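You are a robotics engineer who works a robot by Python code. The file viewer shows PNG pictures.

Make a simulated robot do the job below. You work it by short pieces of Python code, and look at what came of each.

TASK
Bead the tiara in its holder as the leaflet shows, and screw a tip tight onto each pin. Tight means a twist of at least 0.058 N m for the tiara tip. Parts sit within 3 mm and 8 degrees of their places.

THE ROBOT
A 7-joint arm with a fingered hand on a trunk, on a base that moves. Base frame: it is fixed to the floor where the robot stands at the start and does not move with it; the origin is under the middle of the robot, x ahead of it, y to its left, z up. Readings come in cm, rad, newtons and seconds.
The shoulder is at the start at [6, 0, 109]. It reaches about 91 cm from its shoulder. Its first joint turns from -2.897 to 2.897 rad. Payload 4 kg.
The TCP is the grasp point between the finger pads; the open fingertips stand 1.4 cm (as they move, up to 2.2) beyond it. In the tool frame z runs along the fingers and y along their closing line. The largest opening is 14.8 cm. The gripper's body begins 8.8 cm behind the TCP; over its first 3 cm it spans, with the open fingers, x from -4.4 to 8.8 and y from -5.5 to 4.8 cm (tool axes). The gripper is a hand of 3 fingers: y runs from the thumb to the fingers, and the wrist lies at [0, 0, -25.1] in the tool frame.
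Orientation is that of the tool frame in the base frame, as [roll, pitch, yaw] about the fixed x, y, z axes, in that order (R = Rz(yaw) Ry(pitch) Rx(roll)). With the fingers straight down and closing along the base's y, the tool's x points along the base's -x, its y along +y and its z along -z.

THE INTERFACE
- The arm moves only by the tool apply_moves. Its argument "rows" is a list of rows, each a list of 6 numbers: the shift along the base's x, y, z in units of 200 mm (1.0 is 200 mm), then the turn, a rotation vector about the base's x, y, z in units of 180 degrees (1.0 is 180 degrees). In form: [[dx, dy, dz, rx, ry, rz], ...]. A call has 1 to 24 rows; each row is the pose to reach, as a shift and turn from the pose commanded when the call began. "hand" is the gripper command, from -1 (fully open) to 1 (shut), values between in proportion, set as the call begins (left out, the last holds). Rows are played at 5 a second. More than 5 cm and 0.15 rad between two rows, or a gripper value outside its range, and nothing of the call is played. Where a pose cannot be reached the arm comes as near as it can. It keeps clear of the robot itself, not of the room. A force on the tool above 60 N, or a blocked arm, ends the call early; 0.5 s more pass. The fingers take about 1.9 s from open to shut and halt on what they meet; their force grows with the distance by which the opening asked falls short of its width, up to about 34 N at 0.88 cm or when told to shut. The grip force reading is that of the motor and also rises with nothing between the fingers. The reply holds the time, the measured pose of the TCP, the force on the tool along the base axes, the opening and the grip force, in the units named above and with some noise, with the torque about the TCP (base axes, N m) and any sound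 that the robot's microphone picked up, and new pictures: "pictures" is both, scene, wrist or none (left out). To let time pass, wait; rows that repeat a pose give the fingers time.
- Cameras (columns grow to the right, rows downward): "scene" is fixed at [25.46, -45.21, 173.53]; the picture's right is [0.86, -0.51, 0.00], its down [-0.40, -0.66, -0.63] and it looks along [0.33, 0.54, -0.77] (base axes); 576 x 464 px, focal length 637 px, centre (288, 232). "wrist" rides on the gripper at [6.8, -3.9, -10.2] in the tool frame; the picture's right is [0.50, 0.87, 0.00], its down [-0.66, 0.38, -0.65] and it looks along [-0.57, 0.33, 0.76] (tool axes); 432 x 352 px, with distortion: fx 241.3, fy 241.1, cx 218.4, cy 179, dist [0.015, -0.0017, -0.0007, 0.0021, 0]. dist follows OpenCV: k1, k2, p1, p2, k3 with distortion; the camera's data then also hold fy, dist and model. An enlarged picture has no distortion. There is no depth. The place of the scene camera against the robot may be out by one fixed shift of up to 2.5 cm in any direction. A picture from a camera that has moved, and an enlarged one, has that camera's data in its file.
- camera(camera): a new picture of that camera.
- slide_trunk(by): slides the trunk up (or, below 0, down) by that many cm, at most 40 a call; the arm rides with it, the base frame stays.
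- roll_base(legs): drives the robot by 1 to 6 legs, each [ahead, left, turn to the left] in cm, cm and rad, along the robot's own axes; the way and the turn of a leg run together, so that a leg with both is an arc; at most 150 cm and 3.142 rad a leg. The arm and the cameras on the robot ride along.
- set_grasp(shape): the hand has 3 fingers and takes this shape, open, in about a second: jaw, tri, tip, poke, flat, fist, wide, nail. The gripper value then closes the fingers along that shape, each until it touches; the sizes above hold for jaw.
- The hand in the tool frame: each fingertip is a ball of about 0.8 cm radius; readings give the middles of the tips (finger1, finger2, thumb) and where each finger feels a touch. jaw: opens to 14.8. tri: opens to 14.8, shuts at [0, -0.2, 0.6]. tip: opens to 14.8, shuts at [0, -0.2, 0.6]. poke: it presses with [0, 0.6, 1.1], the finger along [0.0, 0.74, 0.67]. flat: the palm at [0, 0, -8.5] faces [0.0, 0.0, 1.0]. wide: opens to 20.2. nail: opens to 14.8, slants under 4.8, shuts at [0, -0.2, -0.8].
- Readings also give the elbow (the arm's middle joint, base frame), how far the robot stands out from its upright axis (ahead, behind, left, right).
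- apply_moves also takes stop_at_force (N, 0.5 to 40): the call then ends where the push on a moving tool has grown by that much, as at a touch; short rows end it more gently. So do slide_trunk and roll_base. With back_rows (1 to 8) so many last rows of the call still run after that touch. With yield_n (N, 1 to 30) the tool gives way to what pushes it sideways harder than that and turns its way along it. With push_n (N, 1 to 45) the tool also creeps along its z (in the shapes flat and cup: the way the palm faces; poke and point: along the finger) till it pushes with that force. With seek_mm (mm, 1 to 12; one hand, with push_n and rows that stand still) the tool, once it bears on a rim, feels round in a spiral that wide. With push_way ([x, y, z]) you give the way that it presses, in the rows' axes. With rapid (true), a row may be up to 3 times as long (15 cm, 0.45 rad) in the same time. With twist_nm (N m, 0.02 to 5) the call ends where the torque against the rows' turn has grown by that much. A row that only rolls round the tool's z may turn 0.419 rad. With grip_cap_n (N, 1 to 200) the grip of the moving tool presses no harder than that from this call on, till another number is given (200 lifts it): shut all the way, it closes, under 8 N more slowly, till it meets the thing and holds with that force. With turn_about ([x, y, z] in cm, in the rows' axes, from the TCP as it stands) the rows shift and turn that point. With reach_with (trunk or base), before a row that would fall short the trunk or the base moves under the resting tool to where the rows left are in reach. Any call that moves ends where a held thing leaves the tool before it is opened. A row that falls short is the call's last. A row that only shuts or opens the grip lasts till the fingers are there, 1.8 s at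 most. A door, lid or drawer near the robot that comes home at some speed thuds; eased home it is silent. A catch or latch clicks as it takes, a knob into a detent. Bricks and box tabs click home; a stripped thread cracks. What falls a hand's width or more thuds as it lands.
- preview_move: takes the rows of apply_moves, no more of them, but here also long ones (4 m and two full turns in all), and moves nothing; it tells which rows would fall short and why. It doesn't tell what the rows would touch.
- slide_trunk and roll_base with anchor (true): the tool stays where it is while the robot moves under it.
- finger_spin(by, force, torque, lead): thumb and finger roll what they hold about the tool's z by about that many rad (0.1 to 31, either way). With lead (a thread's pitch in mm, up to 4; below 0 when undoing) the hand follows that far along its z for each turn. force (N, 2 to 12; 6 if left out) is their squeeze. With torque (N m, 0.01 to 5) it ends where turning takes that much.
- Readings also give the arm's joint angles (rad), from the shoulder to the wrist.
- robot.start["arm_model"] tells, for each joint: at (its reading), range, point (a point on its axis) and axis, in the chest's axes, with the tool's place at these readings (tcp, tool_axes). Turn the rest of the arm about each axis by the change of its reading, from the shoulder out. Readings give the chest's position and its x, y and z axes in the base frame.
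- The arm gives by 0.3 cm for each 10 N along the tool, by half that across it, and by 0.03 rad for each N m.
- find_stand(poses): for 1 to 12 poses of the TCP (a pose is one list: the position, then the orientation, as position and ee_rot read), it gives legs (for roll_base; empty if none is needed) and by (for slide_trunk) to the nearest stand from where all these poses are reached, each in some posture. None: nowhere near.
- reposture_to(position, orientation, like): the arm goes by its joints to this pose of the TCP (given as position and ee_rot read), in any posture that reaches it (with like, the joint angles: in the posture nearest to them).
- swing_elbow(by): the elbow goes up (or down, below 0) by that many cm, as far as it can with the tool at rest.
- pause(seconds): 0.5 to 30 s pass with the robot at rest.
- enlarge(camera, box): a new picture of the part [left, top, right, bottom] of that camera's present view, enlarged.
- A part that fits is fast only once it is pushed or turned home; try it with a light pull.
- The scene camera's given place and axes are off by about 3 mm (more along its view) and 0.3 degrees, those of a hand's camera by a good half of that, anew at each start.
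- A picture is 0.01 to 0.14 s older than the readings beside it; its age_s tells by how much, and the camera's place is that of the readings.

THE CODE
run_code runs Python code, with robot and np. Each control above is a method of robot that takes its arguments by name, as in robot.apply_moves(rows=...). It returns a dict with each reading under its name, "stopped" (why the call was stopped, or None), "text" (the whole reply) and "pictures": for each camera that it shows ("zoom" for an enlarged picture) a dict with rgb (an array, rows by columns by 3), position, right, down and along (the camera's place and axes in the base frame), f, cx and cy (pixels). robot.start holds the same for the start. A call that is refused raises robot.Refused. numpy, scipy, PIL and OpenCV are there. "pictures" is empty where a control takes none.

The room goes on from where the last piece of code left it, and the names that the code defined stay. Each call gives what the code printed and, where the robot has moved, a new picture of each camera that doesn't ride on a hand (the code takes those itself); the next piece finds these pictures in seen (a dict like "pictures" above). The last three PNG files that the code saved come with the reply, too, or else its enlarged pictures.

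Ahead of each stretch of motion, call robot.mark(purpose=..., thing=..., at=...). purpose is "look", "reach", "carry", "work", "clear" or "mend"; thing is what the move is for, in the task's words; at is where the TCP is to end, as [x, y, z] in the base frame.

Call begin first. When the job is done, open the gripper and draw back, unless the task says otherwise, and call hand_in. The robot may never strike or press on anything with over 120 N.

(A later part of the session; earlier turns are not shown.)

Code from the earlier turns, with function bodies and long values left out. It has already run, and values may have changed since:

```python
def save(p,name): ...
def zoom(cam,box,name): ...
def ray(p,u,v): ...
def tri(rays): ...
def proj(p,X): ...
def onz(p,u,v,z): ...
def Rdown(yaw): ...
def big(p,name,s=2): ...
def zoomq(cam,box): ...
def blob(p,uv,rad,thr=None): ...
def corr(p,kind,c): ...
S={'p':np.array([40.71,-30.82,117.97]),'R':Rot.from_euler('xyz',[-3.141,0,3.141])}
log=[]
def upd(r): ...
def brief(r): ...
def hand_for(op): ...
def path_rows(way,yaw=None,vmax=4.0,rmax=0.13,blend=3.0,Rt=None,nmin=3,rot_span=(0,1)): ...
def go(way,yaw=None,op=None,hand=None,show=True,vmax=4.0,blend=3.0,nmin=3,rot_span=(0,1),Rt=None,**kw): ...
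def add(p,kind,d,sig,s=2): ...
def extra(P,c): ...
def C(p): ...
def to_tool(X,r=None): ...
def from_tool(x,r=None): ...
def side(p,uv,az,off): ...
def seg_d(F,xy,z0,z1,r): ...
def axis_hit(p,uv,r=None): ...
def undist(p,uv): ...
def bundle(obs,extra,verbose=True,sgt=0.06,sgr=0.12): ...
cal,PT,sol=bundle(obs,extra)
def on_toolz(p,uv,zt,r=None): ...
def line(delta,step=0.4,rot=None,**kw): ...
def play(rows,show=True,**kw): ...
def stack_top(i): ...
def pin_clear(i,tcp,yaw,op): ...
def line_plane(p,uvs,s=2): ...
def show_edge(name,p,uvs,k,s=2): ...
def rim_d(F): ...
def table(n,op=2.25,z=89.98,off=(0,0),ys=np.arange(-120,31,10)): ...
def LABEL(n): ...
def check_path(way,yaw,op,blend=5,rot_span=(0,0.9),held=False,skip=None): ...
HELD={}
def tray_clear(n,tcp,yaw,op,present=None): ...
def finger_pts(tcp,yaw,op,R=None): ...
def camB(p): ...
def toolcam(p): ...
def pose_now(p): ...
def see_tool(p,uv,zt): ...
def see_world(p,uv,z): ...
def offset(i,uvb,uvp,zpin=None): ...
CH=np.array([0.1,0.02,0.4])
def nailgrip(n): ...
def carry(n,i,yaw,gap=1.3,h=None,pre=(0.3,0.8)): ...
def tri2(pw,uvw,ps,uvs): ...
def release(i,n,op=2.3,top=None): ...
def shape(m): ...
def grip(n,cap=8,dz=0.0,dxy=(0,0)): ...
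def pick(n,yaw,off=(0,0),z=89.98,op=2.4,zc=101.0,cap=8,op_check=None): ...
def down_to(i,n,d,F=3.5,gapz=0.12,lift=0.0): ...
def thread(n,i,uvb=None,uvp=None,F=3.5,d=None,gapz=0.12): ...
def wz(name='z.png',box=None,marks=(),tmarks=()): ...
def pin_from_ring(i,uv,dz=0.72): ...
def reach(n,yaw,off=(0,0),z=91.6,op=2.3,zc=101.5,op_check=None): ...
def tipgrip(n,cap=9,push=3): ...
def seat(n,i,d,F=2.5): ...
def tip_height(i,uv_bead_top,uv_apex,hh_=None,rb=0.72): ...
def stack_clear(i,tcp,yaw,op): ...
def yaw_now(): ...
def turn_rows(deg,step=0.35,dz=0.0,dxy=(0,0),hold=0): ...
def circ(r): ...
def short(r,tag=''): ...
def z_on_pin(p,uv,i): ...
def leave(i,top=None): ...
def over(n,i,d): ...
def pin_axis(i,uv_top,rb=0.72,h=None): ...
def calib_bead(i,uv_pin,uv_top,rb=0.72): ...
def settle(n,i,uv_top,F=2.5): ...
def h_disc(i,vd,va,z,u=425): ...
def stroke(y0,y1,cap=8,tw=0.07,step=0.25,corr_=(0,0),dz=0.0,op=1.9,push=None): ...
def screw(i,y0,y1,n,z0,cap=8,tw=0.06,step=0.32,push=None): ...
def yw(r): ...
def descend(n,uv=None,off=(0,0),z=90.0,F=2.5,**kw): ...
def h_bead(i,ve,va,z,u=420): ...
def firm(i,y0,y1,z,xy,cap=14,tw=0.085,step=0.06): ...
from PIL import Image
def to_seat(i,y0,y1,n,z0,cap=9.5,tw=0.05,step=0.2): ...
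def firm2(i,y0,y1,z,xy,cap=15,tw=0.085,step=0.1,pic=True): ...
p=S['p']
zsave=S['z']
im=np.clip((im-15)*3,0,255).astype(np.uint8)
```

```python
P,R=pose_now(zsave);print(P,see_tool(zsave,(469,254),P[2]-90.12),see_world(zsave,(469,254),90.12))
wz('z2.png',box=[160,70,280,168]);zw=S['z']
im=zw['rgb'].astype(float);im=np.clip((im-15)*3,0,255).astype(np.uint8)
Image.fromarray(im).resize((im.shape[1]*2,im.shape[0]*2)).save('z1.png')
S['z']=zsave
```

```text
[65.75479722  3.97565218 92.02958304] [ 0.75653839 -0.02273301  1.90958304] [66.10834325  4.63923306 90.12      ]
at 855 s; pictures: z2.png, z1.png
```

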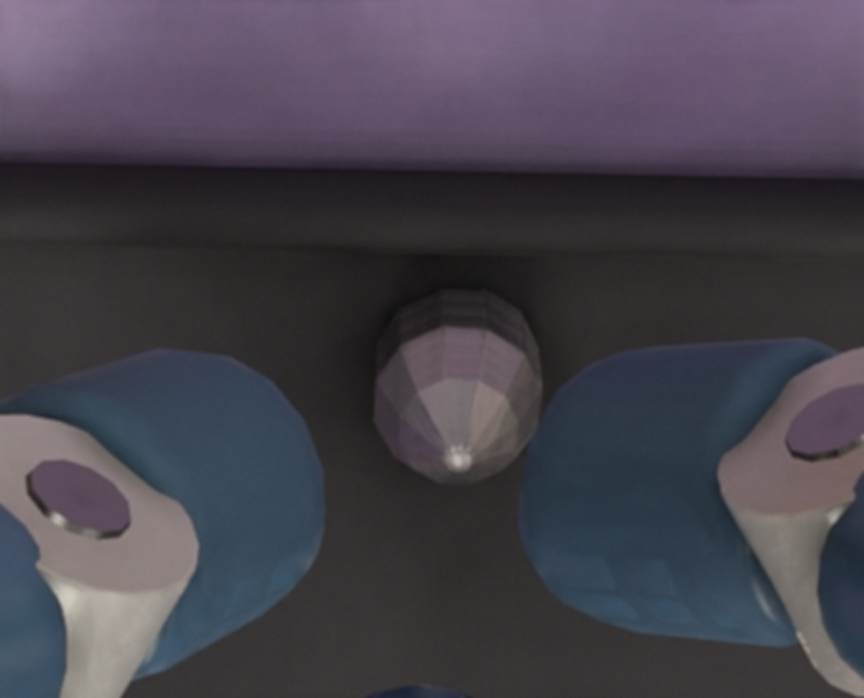

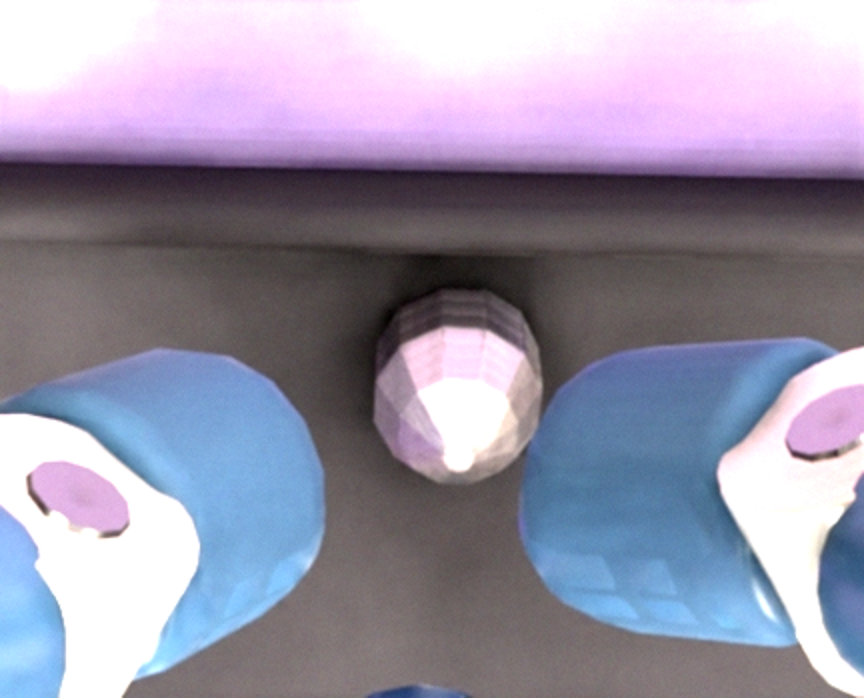

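```python
for uv in ((100,244),(460,252),(800,257)): print(see_world(zw,uv,89.15).round(2))
print(see_world(zw,(458,458),90.12).round(2), R.apply(CH).round(2))
```

```text
[63.27  6.02 89.15]
[66.12  5.96 89.15]
[68.83  5.92 89.15]
[66.11  4.66 90.12] [ 0.07  0.08 -0.4 ]
at 855 s; pictures: none, as the robot has not moved
```

```python
assert S['z'] is zsave
r=descend('tip1',(469,254),off=(0,-0.37),z=89.92)
wz('z2.png')
if S['p'][2]<90.15:
    r=tipgrip('tip1');c=circ(r);print(c)
    if c is not None and np.linalg.norm(c)<0.3 and not r['stopped']:
        r=carry('tip1',3,-20,gap=1.4)
    else: wz('z1.png')
```

```text
bead seen [66.11  4.64 90.12] shift [0.29 0.22]
t 856.8 p [66.35, 4.29, 89.9] rot [-3.14, 0.003, 1.046] F [0.4, -1.4, 1.8] M [-0.04, -0.04, -0.02] open 1.94 gf 0.1 stop None
    fingertips: [[1.37, 0.87, 0.5], [-1.5, 0.8, 0.61], [-0.03, -1.68, 0.58]] | touch: [[2.21, 0.65, 0.67], -, -] | joints allow a turn about the tool's z of: [1.92, -4.538]
t 858.0 p [66.31, 4.34, 89.85] rot [-3.14, 0.003, 1.046] F [-1.2, 1.0, 1.8] M [0.04, 0.0, 0.01] open 1.05 gf 9.6 stop None
    mean force: [-0.55, 0.15, 1.83] | fingertips: [[1.23, 0.7, 0.51], [-1.0, 0.58, 0.46], [-0.02, -1.21, 0.59]] | touch: [[0.65, 0.4, 0.59], [-0.51, 0.29, 0.6], [0.11, -0.81, 0.78]] | joints allow a turn about the tool's z of: [1.92, -4.538]
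held top at tool z -0.29
[ 0.11076105 -0.08484377]
rows 23 least pin clearance 0.91
Traceback (most recent call last):
  File "code174", line 7, in <module>
    r=carry('tip1',3,-20,gap=1.4)
  File "code55", line 16, in carry
    r=play(rows)
  File "code28", line 5, in play
    r=upd(robot.apply_moves(rows=[[float(x) for x in w] for w in rows],**kw))
          ~~~~~~~~~~~~~~~~~^^^^^^^^^^^^^^^^^^^^^^^^^^^^^^^^^^^^^^^^^^^^^^^^^
Refused: the rows must be a list of 1 to 24 entries
at 858 s; pictures: scene, z2.png
```

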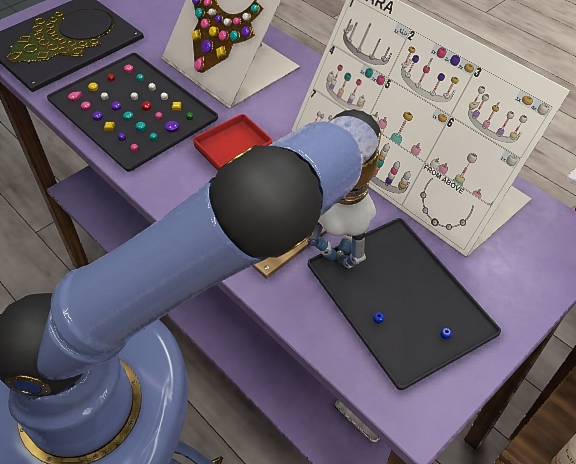

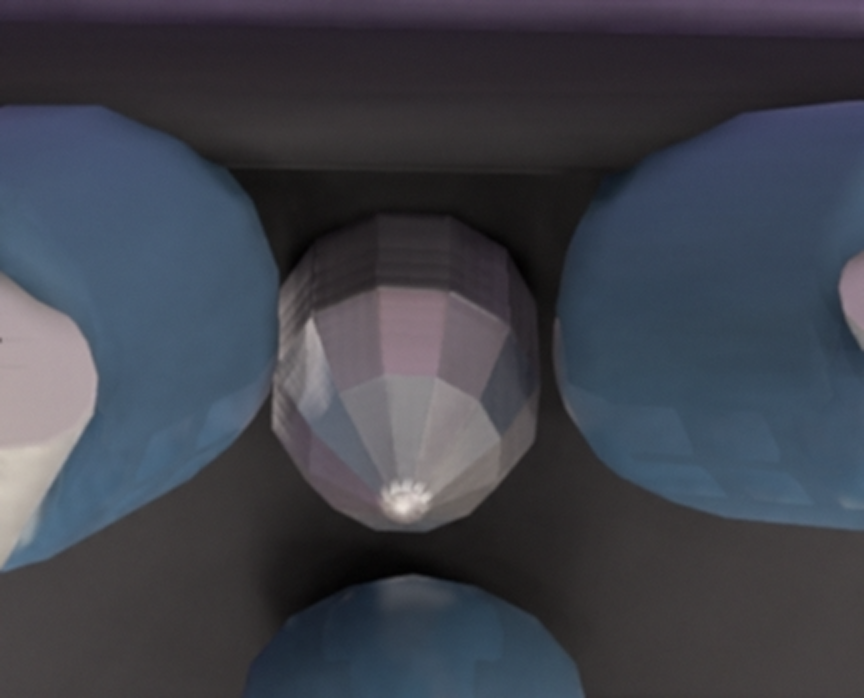

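```python
S['p']=np.array(S['r']['position'],float)
r=carry('tip1',3,-80,gap=1.4)
```

```text
rows 10 least pin clearance 0.91
t 860.8 p [54.31, 16.73, 100.69] rot [-3.138, 0.002, 1.75] F [0.2, 0.3, -0.3] M [0.02, 0.02, 0.0] open 1.04 gf 9.2 stop None
    fingertips: [[1.23, 0.7, 0.51], [-1.0, 0.58, 0.46], [-0.02, -1.21, 0.59]] | touch: [[0.84, 0.38, 0.72], [-0.5, 0.31, 0.56], [0.11, -0.67, 0.63]] | joints allow a turn about the tool's z of: [2.443, -4.363]
  predicted px 434 259
  predicted px 417 580
at 861 s; pictures: scene, z.png
```

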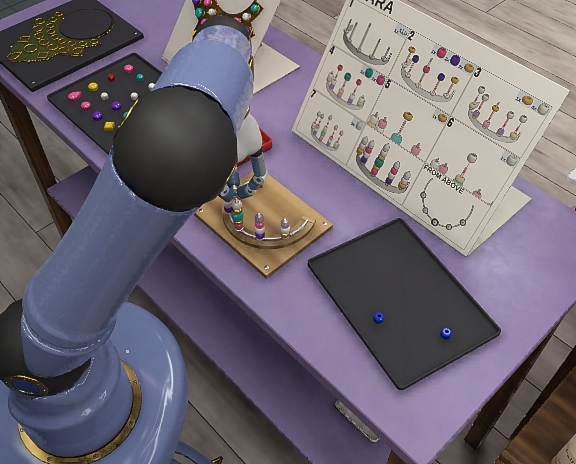

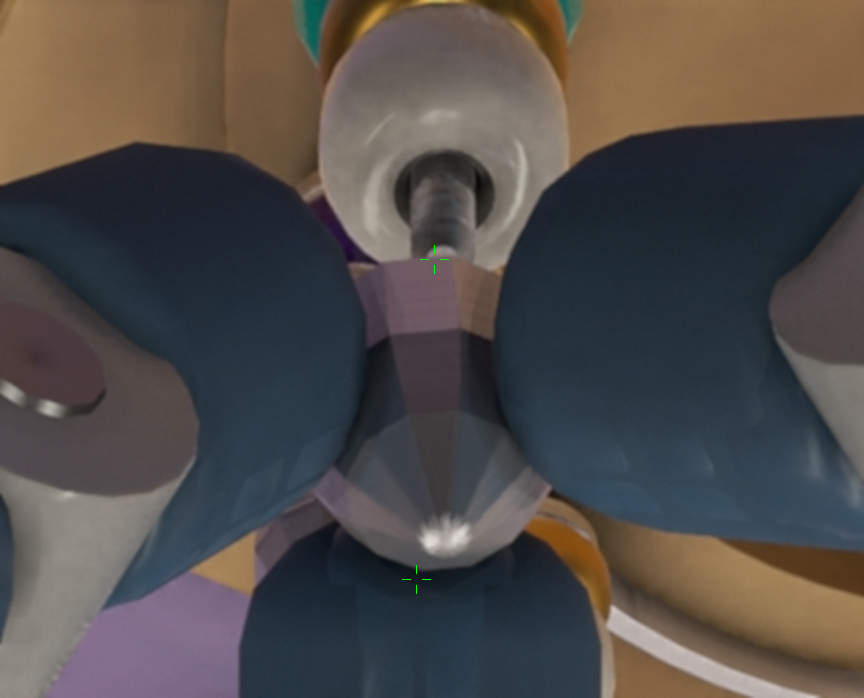

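```python
HELD['zt']=-0.25
calib_bead(3,(442,261),(443,5))
HELD['ax']=see_tool(S['z'],(435,547),HELD['zt'])
d=offset(3,(435,547),(442,261))
over('tip1',3,d)
```

```text
bead edge depth 1.38 du 2.6
bead in tool [ 0.3   0.01 -0.25] pin [54.31 16.93 97.93] vs [54.26 16.91 97.93] shift [ 0.11 -0.06]
left over by readings [-0.04 -0.1 ] [54.39 16.73 99.97]
at 861 s; pictures: scene, z1.png
```

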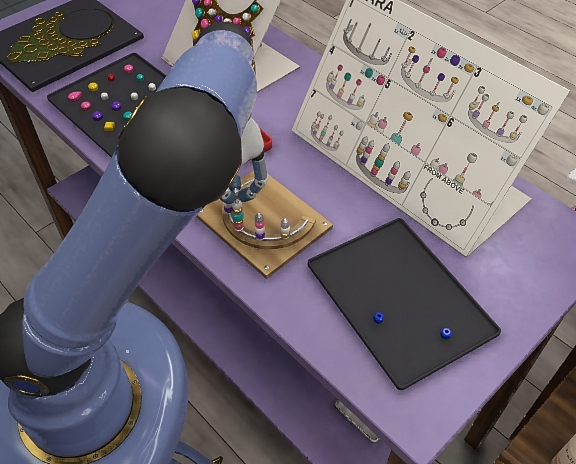

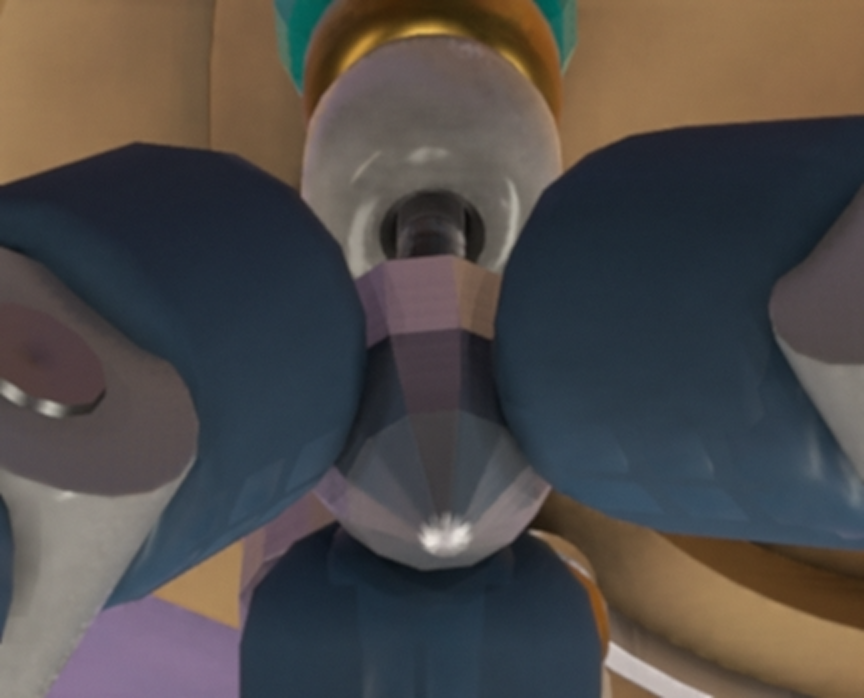

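```python
r=settle('tip1',3,(433,36))
```

```text
left over by picture [-0.01 -0.01] by readings [-0.04 -0.1 ]
t 863.8 p [54.35, 16.74, 98.83] rot [-3.138, 0.001, 1.748] F [0.1, 0.3, 2.2] M [0.03, 0.01, 0.02] open 1.04 gf 9.1 stop stopped in row 9: the force on the tool changed by as much as was asked; the commanded pose now lies on the row's line, as far along as the tool got
    fingertips: [[1.23, 0.7, 0.51], [-0.99, 0.45, 0.55], [-0.02, -1.21, 0.59]] | touch: [[0.68, 0.39, 0.6], [-0.58, 0.23, 0.5], [0.08, -0.65, 0.7]] | joints allow a turn about the tool's z of: [2.443, -4.363] | stopped in row 9: the force on the tool changed by as much as was asked; the commanded pose now lies on the row's line, as far along as the tool got
depth 0.51
at 864 s; pictures: scene, z1.png
```

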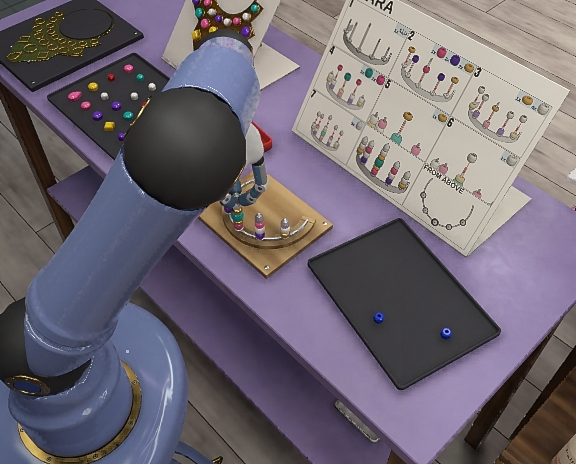

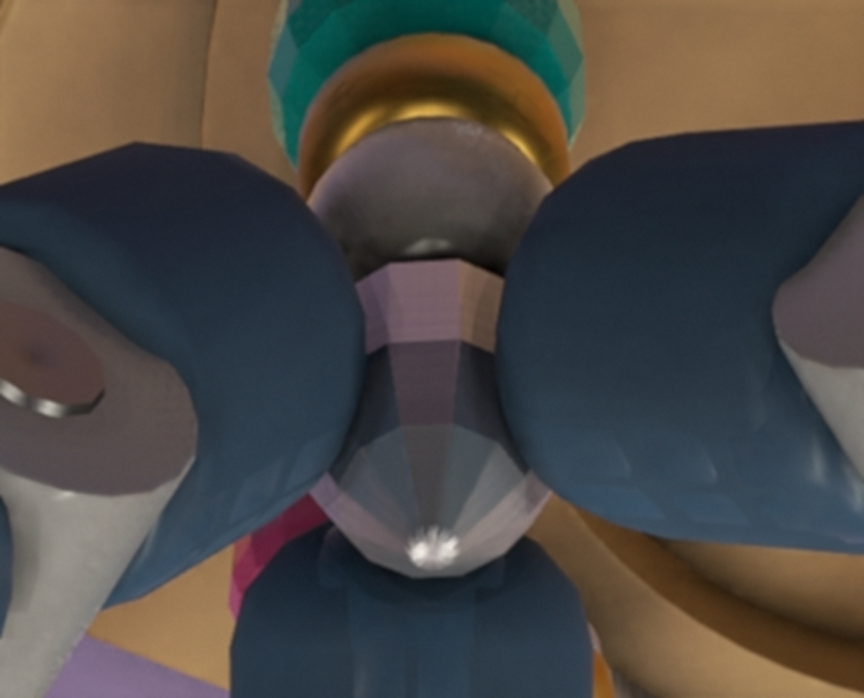

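```python
print('first',h_bead(3,118,549,98.83))
robot.mark(purpose='work',thing='tiara tip',at=[54.3,16.9,98.5])
from scipy.spatial.transform import Rotation as Ro
y=yaw_now();c=S['R'].apply([0.16,-0.02,0])
rows=turn_rows(-155-y,0.2)
for w in rows:
    e=c-Ro.from_rotvec([0,0,w[5]*np.pi]).apply(c);w[0]=e[0]/20;w[1]=e[1]/20
r=play(rows,show=False,push_n=2,twist_nm=0.06);short(r)
HELD['turned']=y-yaw_now()
if not r['stopped']:
    r=screw(3,0,-155,2,98.75,cap=9,step=0.21,push=3)
```

```text
first 1.225
 t 865.7 p [54.28, 16.85, 98.92] yaw -155 F [0.5, 0.2, 0.9] Mz -0.01 op 1.16 gf 9.0 touch [[0.75, 0.43, 0.62], [-0.53, 0.28, 0.7], [0.12, -0.66, 0.68]] | 
 t 872.6 p [54.49, 16.95, 98.49] yaw -155 F [2.0, 0.7, 1.9] Mz 0.01 op 1.04 gf 9.2 touch [[0.68, 0.23, 0.53], [-0.71, 0.49, 0.49], [-0.07, -0.69, 0.63]] | 
 t 879.2 p [54.36, 16.91, 98.49] yaw -155 F [1.9, -0.3, 2.3] Mz 0.03 op 0.99 gf 9.1 touch [[0.61, 0.38, 0.59], [-0.71, 0.23, 0.57], [0.02, -0.72, 0.62]] | 
turned so far 386 deg
at 879 s; pictures: scene, z1.png
```

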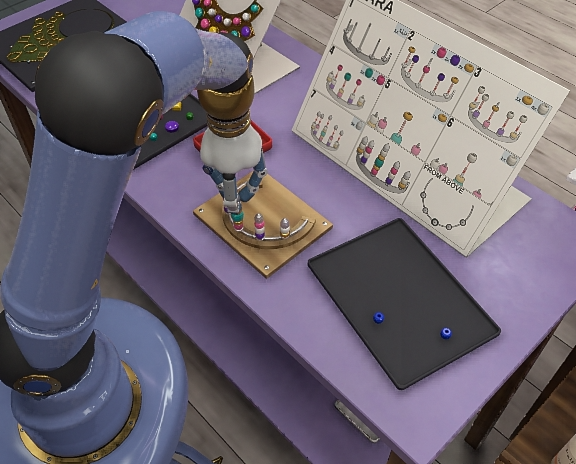

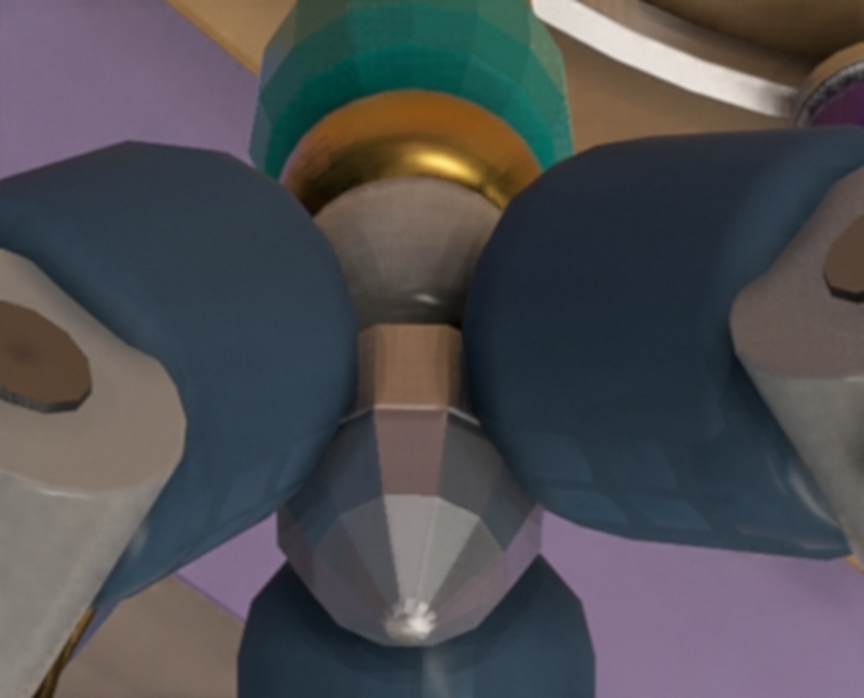

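```python
print(h_bead(3,179,623,98.49))
r=screw(3,0,-155,1,98.7,cap=9,step=0.24,push=3)
if not r['stopped']: r=screw(3,0,-155,3,98.68,cap=9,step=0.28)
```

```text
1.219
 t 886.0 p [54.35, 16.84, 98.3] yaw -155 F [-0.2, 0.0, 3.0] Mz 0.03 op 0.99 gf 9.1 touch [[0.63, 0.49, 0.54], [-0.6, 0.51, 0.63], [-0.01, -0.6, 0.61]] | 
turned so far 541 deg
 t 892.4 p [54.45, 16.85, 98.51] yaw -155 F [0.3, 0.7, -0.2] Mz -0.01 op 0.99 gf 8.2 touch [[0.52, 0.21, 0.55], [-0.56, 0.35, 0.64], [-0.17, -0.6, 0.61]] | 
 t 898.0 p [54.39, 16.86, 98.58] yaw -155 F [0.4, 0.3, 0.7] Mz 0.0 op 1.18 gf 6.2 touch [[0.59, 0.35, 0.54], [-0.68, 0.4, 0.47], [-0.05, -0.72, 0.43]] | 
 t 904.0 p [54.38, 16.88, 98.71] yaw -155 F [0.6, 0.2, 0.1] Mz -0.02 op 1.16 gf 6.2 touch [[0.51, 0.26, 0.48], [-0.7, 0.44, 0.69], [-0.01, -0.69, 0.5]] | 
turned so far 1005 deg
at 904 s; pictures: scene, z1.png
```

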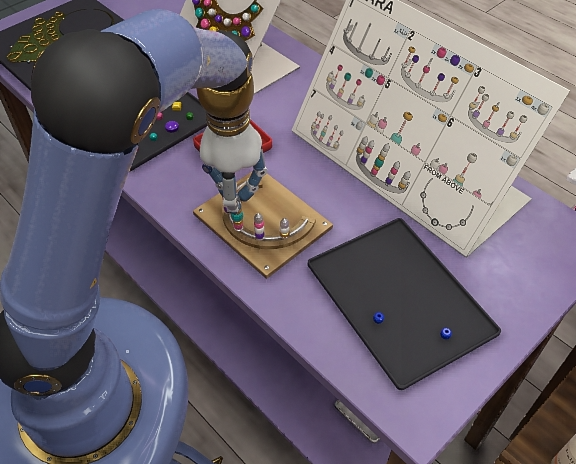

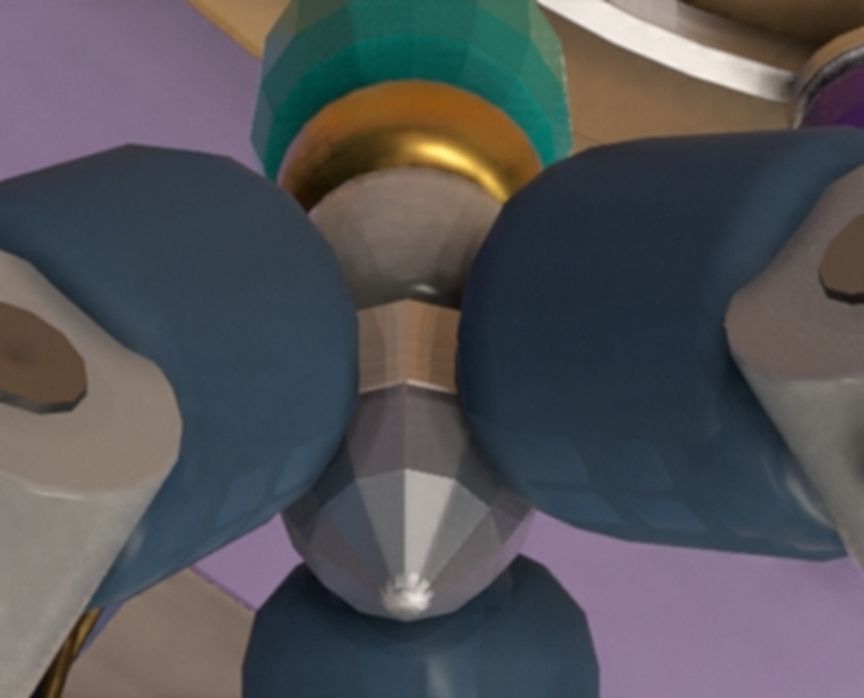

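```python
h=h_bead(3,169,596,98.65);print(h)
if h<1.16:
    r=screw(3,0,-155,2,98.55,cap=9,tw=0.05,step=0.28)
    if not r['stopped']: r=to_seat(3,-65,-135,7,98.48,step=0.2)
```

```text
1.133
 t 909.6 p [54.34, 16.94, 98.76] yaw -155 F [4.3, 1.5, -0.9] Mz -0.02 op 0.94 gf 8.5 touch [[0.5, 0.34, 0.6], [-0.76, 0.43, 0.56], [-0.01, -0.77, 0.62]] | 
 t 915.4 p [54.26, 16.91, 98.53] yaw -155 F [3.0, 1.5, 0.4] Mz 0.03 op 0.84 gf 8.7 touch [[0.42, 0.4, 0.61], [-0.61, 0.46, 0.61], [-0.16, -0.71, 0.6]] | 
turned so far 1316 deg
 t 920.2 p [54.12, 16.94, 98.45] yaw -134 F [-0.1, 3.7, -0.2] Mz 0.02 op 0.78 gf 9.4 touch [[0.74, 0.5, 0.65], [-0.66, 0.52, 0.55], [-0.07, -0.29, 0.51]] | 
turned so far 1385 deg
 t 925.4 p [54.34, 16.75, 98.36] yaw -135 F [1.0, 1.1, -0.4] Mz 0.02 op 0.98 gf 9.4 touch [[0.62, 0.42, 0.59], [-0.58, 0.45, 0.62], [0.05, -0.57, 0.46]] | 
turned so far 1455 deg
 t 930.4 p [54.38, 16.72, 98.55] yaw -135 F [-2.3, 1.5, 0.5] Mz -0.02 op 0.99 gf 9.1 touch [[0.69, 0.44, 0.66], [-0.56, 0.24, 0.64], [0.01, -0.63, 0.55]] | 
turned so far 1525 deg
 t 935.2 p [54.26, 16.82, 98.54] yaw -135 F [0.6, 0.3, 1.2] Mz 0.07 op 0.87 gf 9.2 touch [[0.72, 0.3, 0.59], [-0.54, 0.35, 0.58], [-0.07, -0.59, 0.51]] | 
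turned so far 1595 deg
 t 940.1 p [54.29, 17.11, 98.72] yaw -135 F [-1.9, 9.7, -0.1] Mz 0.06 op 0.95 gf 9.5 touch [[0.45, 0.54, 0.54], [-0.56, -0.19, 0.34], None] | 
turned so far 1665 deg
  back t 942.8 p [54.44, 16.62, 98.42] yaw -65 F [1.6, 0.2, 0.8] Mz 0.02 op 1.86 gf 1.9 touch [[0.73, 0.35, 0.41], [-0.5, 0.27, 0.43], None] | 
 t 945.1 p [54.39, 16.66, 98.43] yaw -135 F [0.0, 1.3, -1.4] Mz 0.02 op 1.68 gf 6.7 touch [[0.72, 0.57, 0.56], [-0.52, 0.33, 0.43], [0.13, -0.76, 0.37]] | 
turned so far 1735 deg
  back t 947.0 p [54.4, 16.75, 98.34] yaw -65 F [0.7, 0.4, -0.3] Mz 0.03 op 1.96 gf 0.1 touch [[0.66, 0.37, 0.5], [-0.55, 0.37, 0.43], None] | 
 t 950.4 p [54.06, 17.03, 98.34] yaw -135 F [-1.7, 1.0, -0.2] Mz 0.06 op 1.43 gf 10.3 touch [[0.71, 0.35, 0.41], [-0.69, 0.52, 0.38], [-0.05, -0.3, 0.41]] | stopped in row 8: the torque grew by the amount asked; the commanded p
turned so far 1805 deg
at 950 s; pictures: scene, z1.png
```

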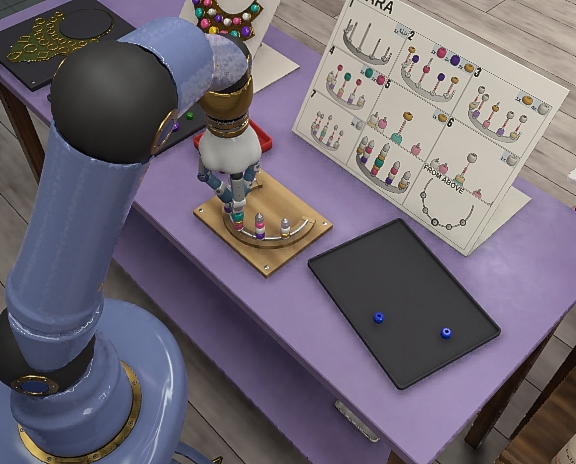

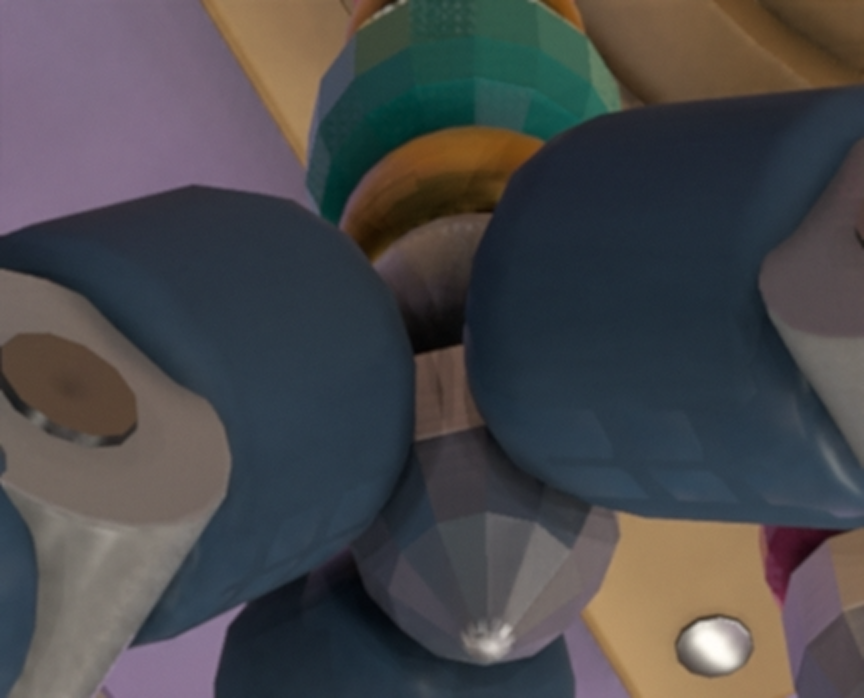

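```python
p=S['p']
back=[[0]*6]+turn_rows(-75-yaw_now(),0.4,dxy=(54.33-p[0],16.8-p[1]),dz=98.45-p[2])
r=play(back,show=False,hand=hand_for(2.9),grip_cap_n=200,rapid=True);short(r,'back');print(r['fingertips'])
wz('z.png',tmarks=[[CH[0],CH[1],-0.45]])
print([l for x in log[-30:] for l in x['text'].split('\n') if any(w in l for w in ('sound','crack','click','heard'))])
```

```text
back t 952.5 p [54.62, 16.69, 98.34] yaw -75 F [-0.3, -0.8, 0.6] Mz -0.02 op 3.05 gf 0.0 touch None | 
[[1.9, 1.03, 0.44], [-1.88, 1.11, 0.64], [0.06, -2.34, 0.56]]
  predicted px 417 599
[]
at 952 s; pictures: scene, z.png
```

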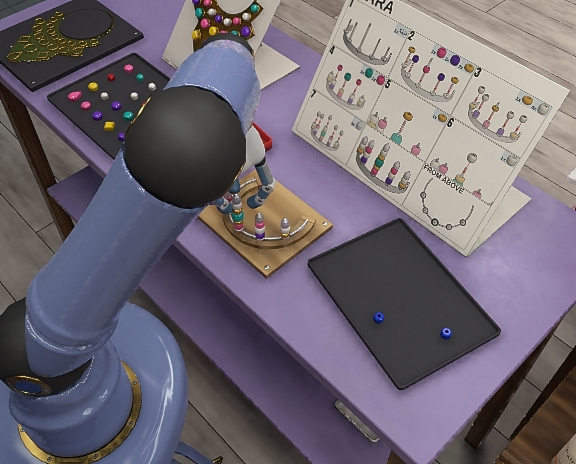

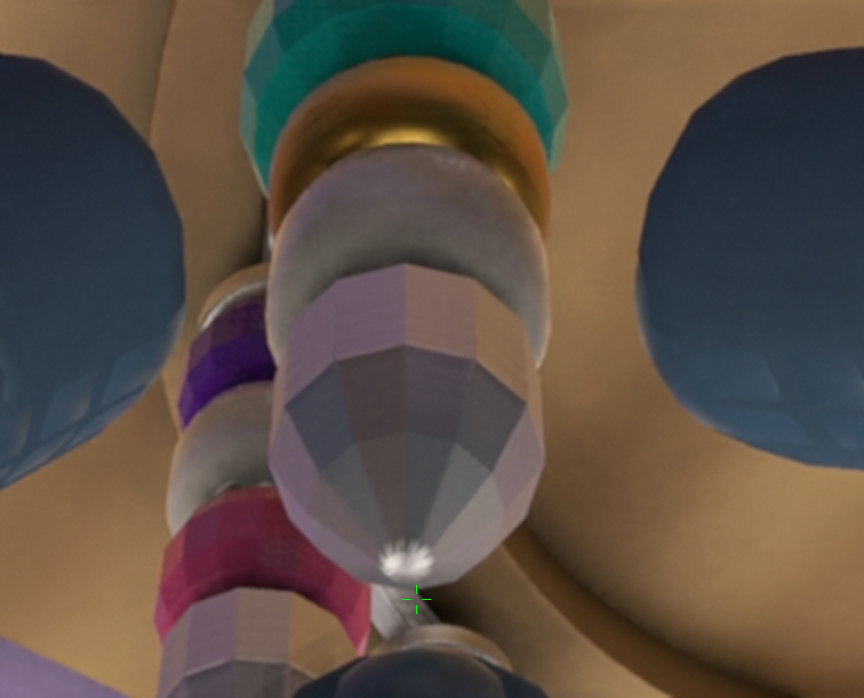

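```python
robot.mark(purpose='work',thing='tiara tip',at=[54.5,16.75,98.4])
print(h_bead(3,145,561,98.4))
r=play([[0]*6]+turn_rows(-48,0.1,dxy=(-0.08,0.04)),show=False,hand=1.0,grip_cap_n=16,twist_nm=0.08)
if r['stopped'] and 'torque' in r['stopped']: leave(3,top=101.8)
else: short(play([[0]*6],show=False,hand=hand_for(2.9),grip_cap_n=200),'open')
short(r,'twist');print(r['fingertips'],[l for x in log[-2:] for l in x['text'].split('\n') if any(w in l for w in ('sound','crack','click','heard'))])
wz('z1.png')
```

```text
0.968
open t 958.6 p [54.45, 16.53, 98.48] yaw -123 F [0.6, -0.1, 0.7] Mz 0.0 op 2.84 gf 0.0 touch None | 
twist t 956.1 p [54.33, 16.57, 98.58] yaw -123 F [-1.9, -7.5, 5.8] Mz 0.03 op 0.84 gf 8.6 touch [[-0.2, 0.28, 0.32], None, [0.3, -1.03, 0.61]] | 
[[-0.49, 0.8, 0.11], [-0.93, -0.04, 0.46], [-0.02, -1.63, 0.61]] []
at 959 s; pictures: scene, z1.png
```

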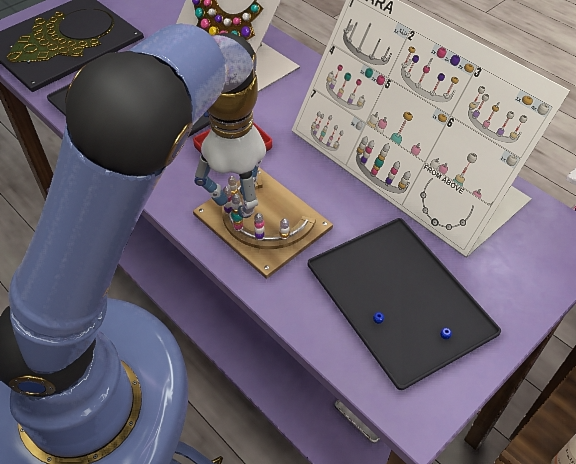

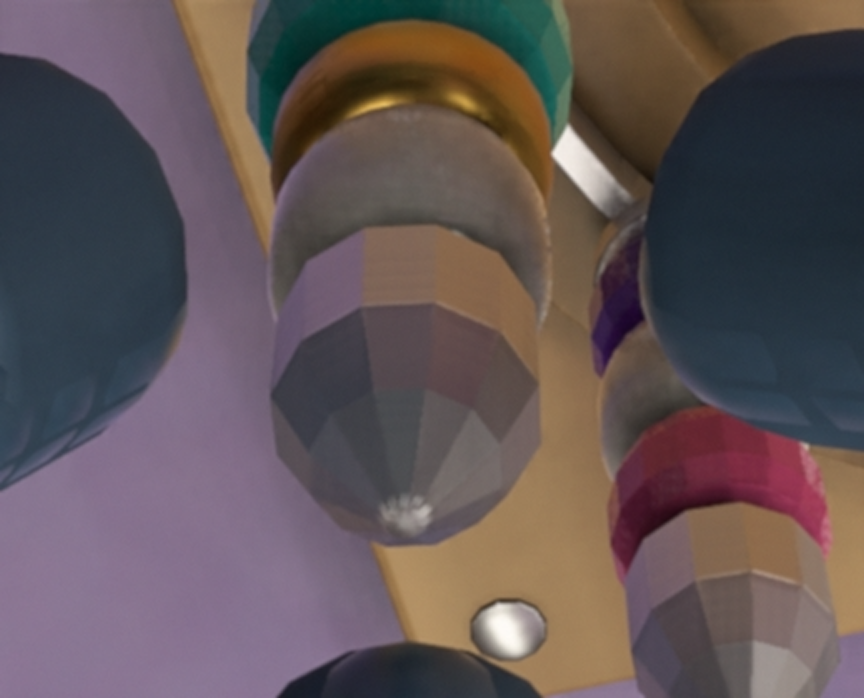

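```python
P,R=pose_now(S['z']);zt=P[2]-98.9
c=see_tool(S['z'],(406,514),zt);d=R.apply(np.r_[(c-CH)[:2]-[-0.13,-0.02],0]);print(P,c,d)
robot.mark(purpose='mend',thing='tiara tip',at=[P[0]+d[0],P[1]+d[1],98.4])
r=play([[d[0]/20,d[1]/20,(98.4-P[2])/20,0,0,0]],show=False,hand=hand_for(2.2),grip_cap_n=200);short(r);print(r['fingertips'])
wz('z.png',tmarks=[[CH[0]-0.13,CH[1]-0.02,-0.45]])
```

```text
[54.37200935 16.54928201 98.57373358] [ 0.45394499 -0.24667415 -0.32626642] [0.05675469 0.54020764 0.00234463]
 t 959.4 p [54.53, 17.19, 98.22] yaw -123 F [-0.3, 0.4, 0.3] Mz 0.01 op 2.2 gf 0.0 touch None | 
[[1.5, 0.83, 0.47], [-1.59, 0.91, 0.59], [0.07, -1.88, 0.48]]
  predicted px 401 615
at 959 s; pictures: scene, z.png
```

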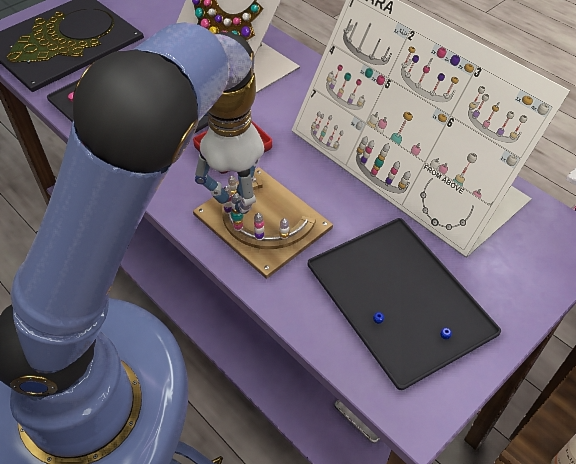

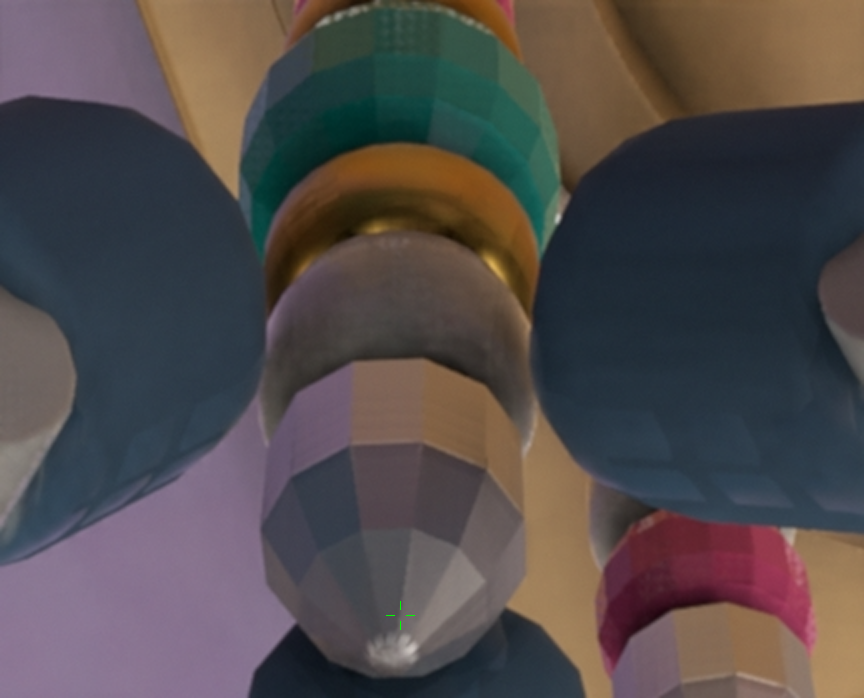

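```python
robot.mark(purpose='work',thing='tiara tip',at=[54.45,17.05,98.35])
rows=turn_rows(-44,0.1)
for w in rows: w[0]=-0.05/20;w[1]=-0.08/20;w[2]=0.08/20
r=play([[0]*6]+rows,show=False,hand=1.0,grip_cap_n=15,twist_nm=0.08)
if r['stopped'] and 'torque' in r['stopped']: leave(3,top=101.8)
else: short(play([[0]*6],show=False,hand=hand_for(2.5),grip_cap_n=200),'open')
short(r,'twist');print(r['fingertips'],[l for x in log[-2:] for l in x['text'].split('\n') if any(w in l for w in ('sound','crack','click','heard'))])
wz('z1.png')
```

```text
open t 963.8 p [54.69, 17.11, 98.32] yaw -167 F [0.3, -0.4, 0.3] Mz 0.0 op 2.79 gf 0.2 touch None | 
twist t 962.1 p [54.76, 17.09, 98.33] yaw -167 F [5.2, -1.0, 0.1] Mz 0.07 op 0.86 gf 15.1 touch [[0.2, 0.21, 0.42], [-0.91, 0.72, 0.56], [-0.15, -0.52, 0.49]] | 
[[0.68, 0.2, 0.46], [-1.09, 1.22, 0.51], [0.08, -0.85, 0.46]] []
at 964 s; pictures: scene, z1.png
```

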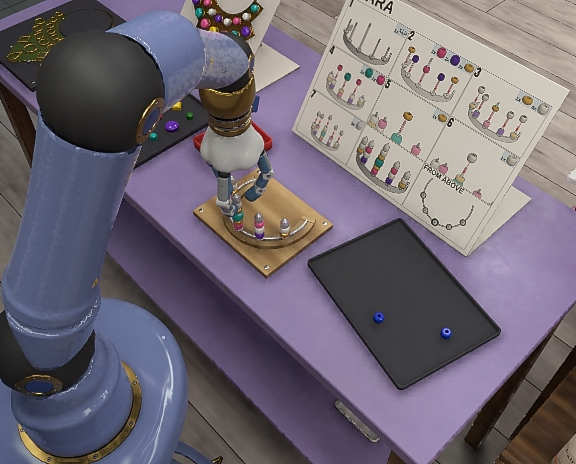

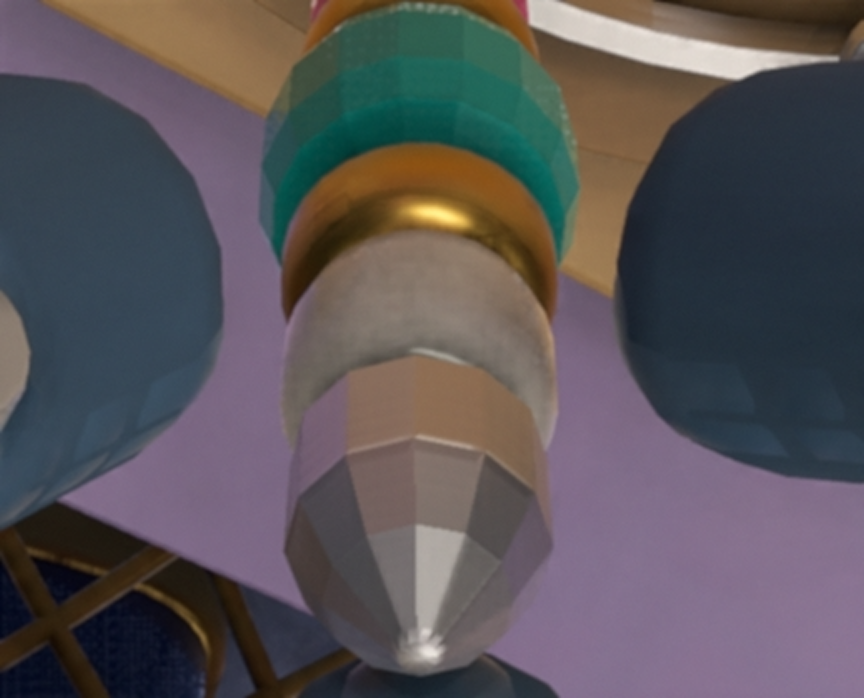

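```python
P,R=pose_now(S['z']);zt=P[2]-98.9
bw=see_world(S['z'],(421,651),98.9);R1=Rdown(np.radians(-145))
tg=bw-R1.apply([CH[0]+0.03,CH[1]+0.02,0]);d=tg-P;print(P,bw,d)
robot.mark(purpose='mend',thing='tiara tip',at=[tg[0],tg[1],98.4])
r=play(turn_rows(-145-yaw_now(),0.14,dxy=d[:2],dz=98.4-P[2]),show=False,hand=hand_for(2.1),grip_cap_n=200);short(r);print(r['fingertips'])
wz('z.png',tmarks=[[CH[0]+0.03,CH[1]+0.02,-0.5]])
```

```text
[54.58431553 17.13481995 98.33746333] [54.52275966 16.95544062 98.9       ] [-0.19098869 -0.22117819  0.56253667]
 t 964.9 p [54.24, 16.9, 98.39] yaw -145 F [0.1, -0.4, -0.2] Mz -0.05 op 2.0 gf 0.0 touch [[0.76, 0.51, 0.44], None, None] | 
[[1.25, 0.63, 0.51], [-1.29, 0.67, 0.31], [0.05, -1.64, 0.45]]
  predicted px 423 603
at 965 s; pictures: scene, z.png
```

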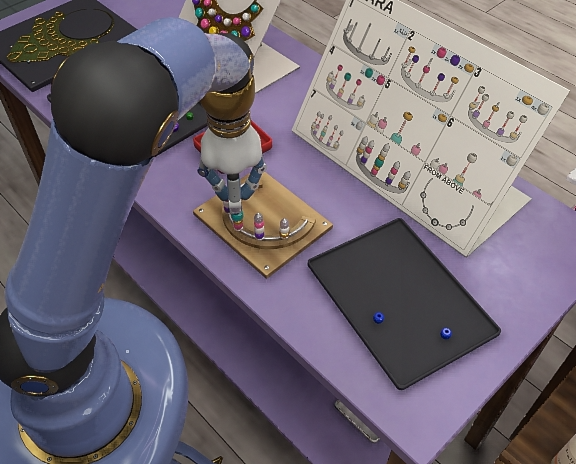

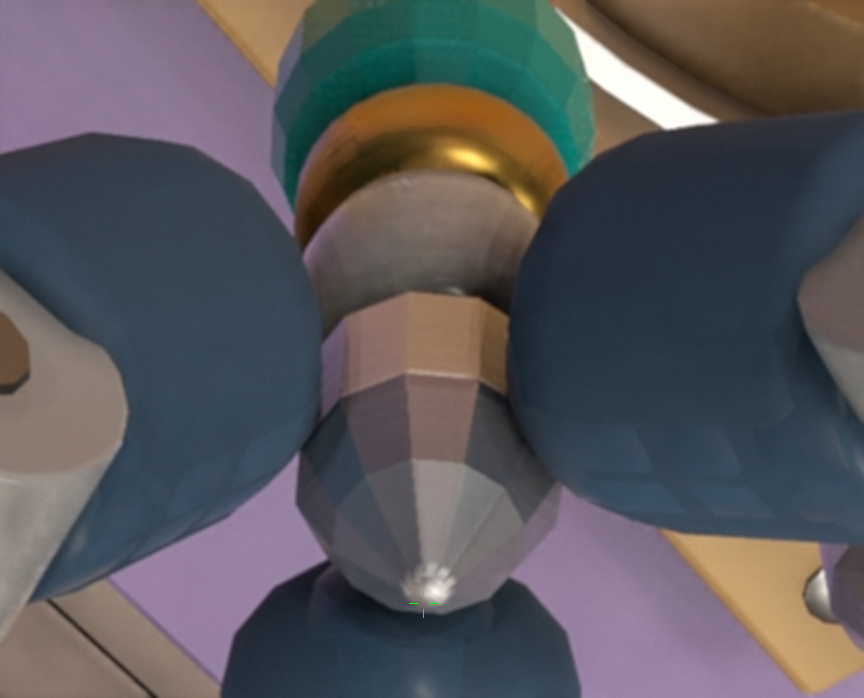

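```python
robot.mark(purpose='work',thing='tiara tip',at=[54.3,16.9,98.4])
r=play([[0]*6]+turn_rows(-33,0.085),show=False,hand=1.0,grip_cap_n=16,twist_nm=0.075)
if r['stopped'] and 'torque' in r['stopped']: leave(3,top=101.8)
else: short(play([[0]*6],show=False,hand=hand_for(2.9),grip_cap_n=200),'open')
short(r,'twist');print(r['fingertips'],[l for x in log[-2:] for l in x['text'].split('\n') if any(w in l for w in ('sound','crack','click','heard'))])
wz('z1.png')
```

```text
leave t 970.1 p [54.2, 16.95, 101.78] yaw -178 F [-0.2, -0.2, 0.2] Mz 0.0 op 2.14 gf 0.0 touch None | 
twist t 968.1 p [54.46, 17.18, 98.39] yaw -178 F [-0.2, 0.8, 0.1] Mz 0.13 op 1.01 gf 14.9 touch [[0.7, 0.28, 0.61], [-0.58, 0.43, 0.48], [0.14, -0.49, 0.49]] | stopped in row 8: the torque grew by the amount asked; the commanded p
[[1.22, 0.47, 0.6], [-1.09, 0.61, 0.47], [0.0, -1.08, 0.56]] []
at 970 s; pictures: scene, z1.png
```

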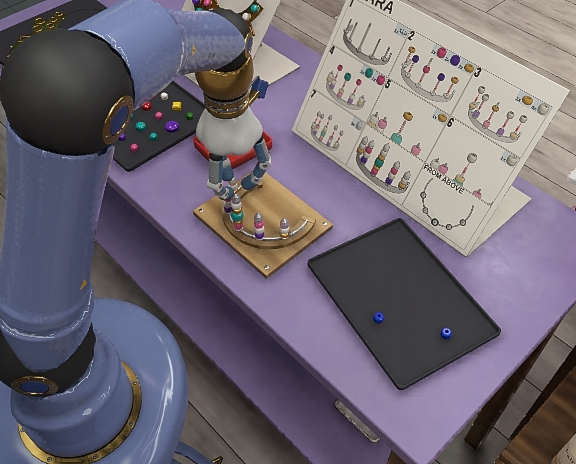

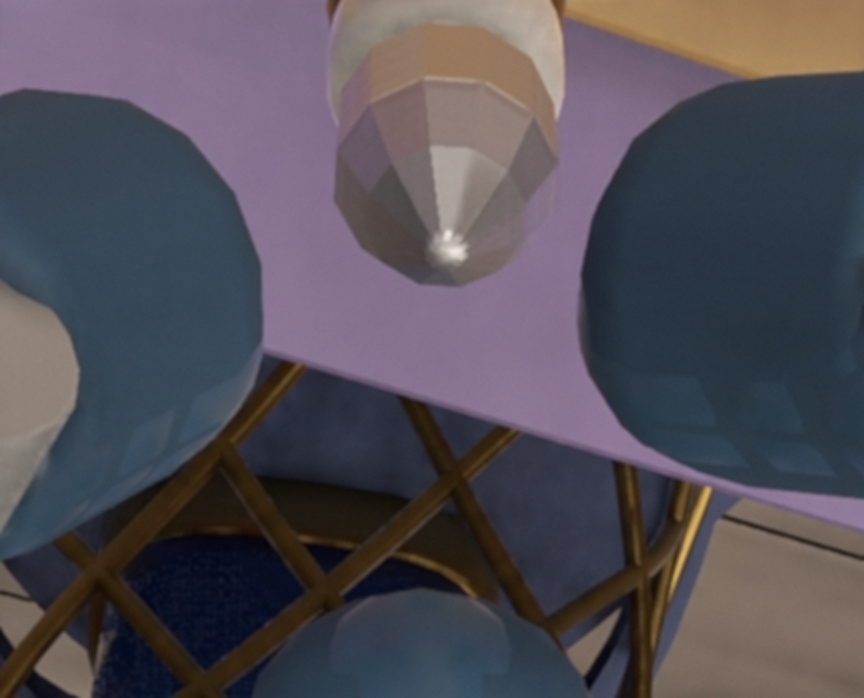

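```python
p=S['p'];tgt=[p[0]-6,p[1]+1,p[2]+13]
robot.mark(purpose='clear',thing='tiara',at=tgt)
r=play(path_rows([[p[0],p[1],p[2]+4],tgt],blend=4),hand=-1.0,grip_cap_n=200)
a=robot.enlarge(camera='scene',box=[200,165,320,262])['pictures']['zoom']
b=robot.enlarge(camera='scene',box=[295,100,430,210])['pictures']['zoom']
Image.fromarray(a['rgb']).resize((1152,928),Image.LANCZOS).save('z.png')
Image.fromarray(b['rgb']).resize((1152,928),Image.LANCZOS).save('z1.png')
w=robot.camera(camera='wrist')['pictures']['wrist'];Image.fromarray(w['rgb']).resize((864,704),Image.LANCZOS).save('z2.png')
```

```text
t 971.8 p [48.23, 18.07, 114.82] rot [-3.13, -0.002, 0.038] F [-0.6, 0.1, 0.3] M [-0.01, -0.01, -0.01] open 14.8 gf 0.1 stop None
    fingertips: [[7.13, 4.12, 0.59], [-7.1, 4.12, 0.61], [-0.01, -8.12, 0.61]] | joints allow a turn about the tool's z of: [1.92, -5.061]
at 972 s; pictures: scene, z.png, z1.png, z2.png
```

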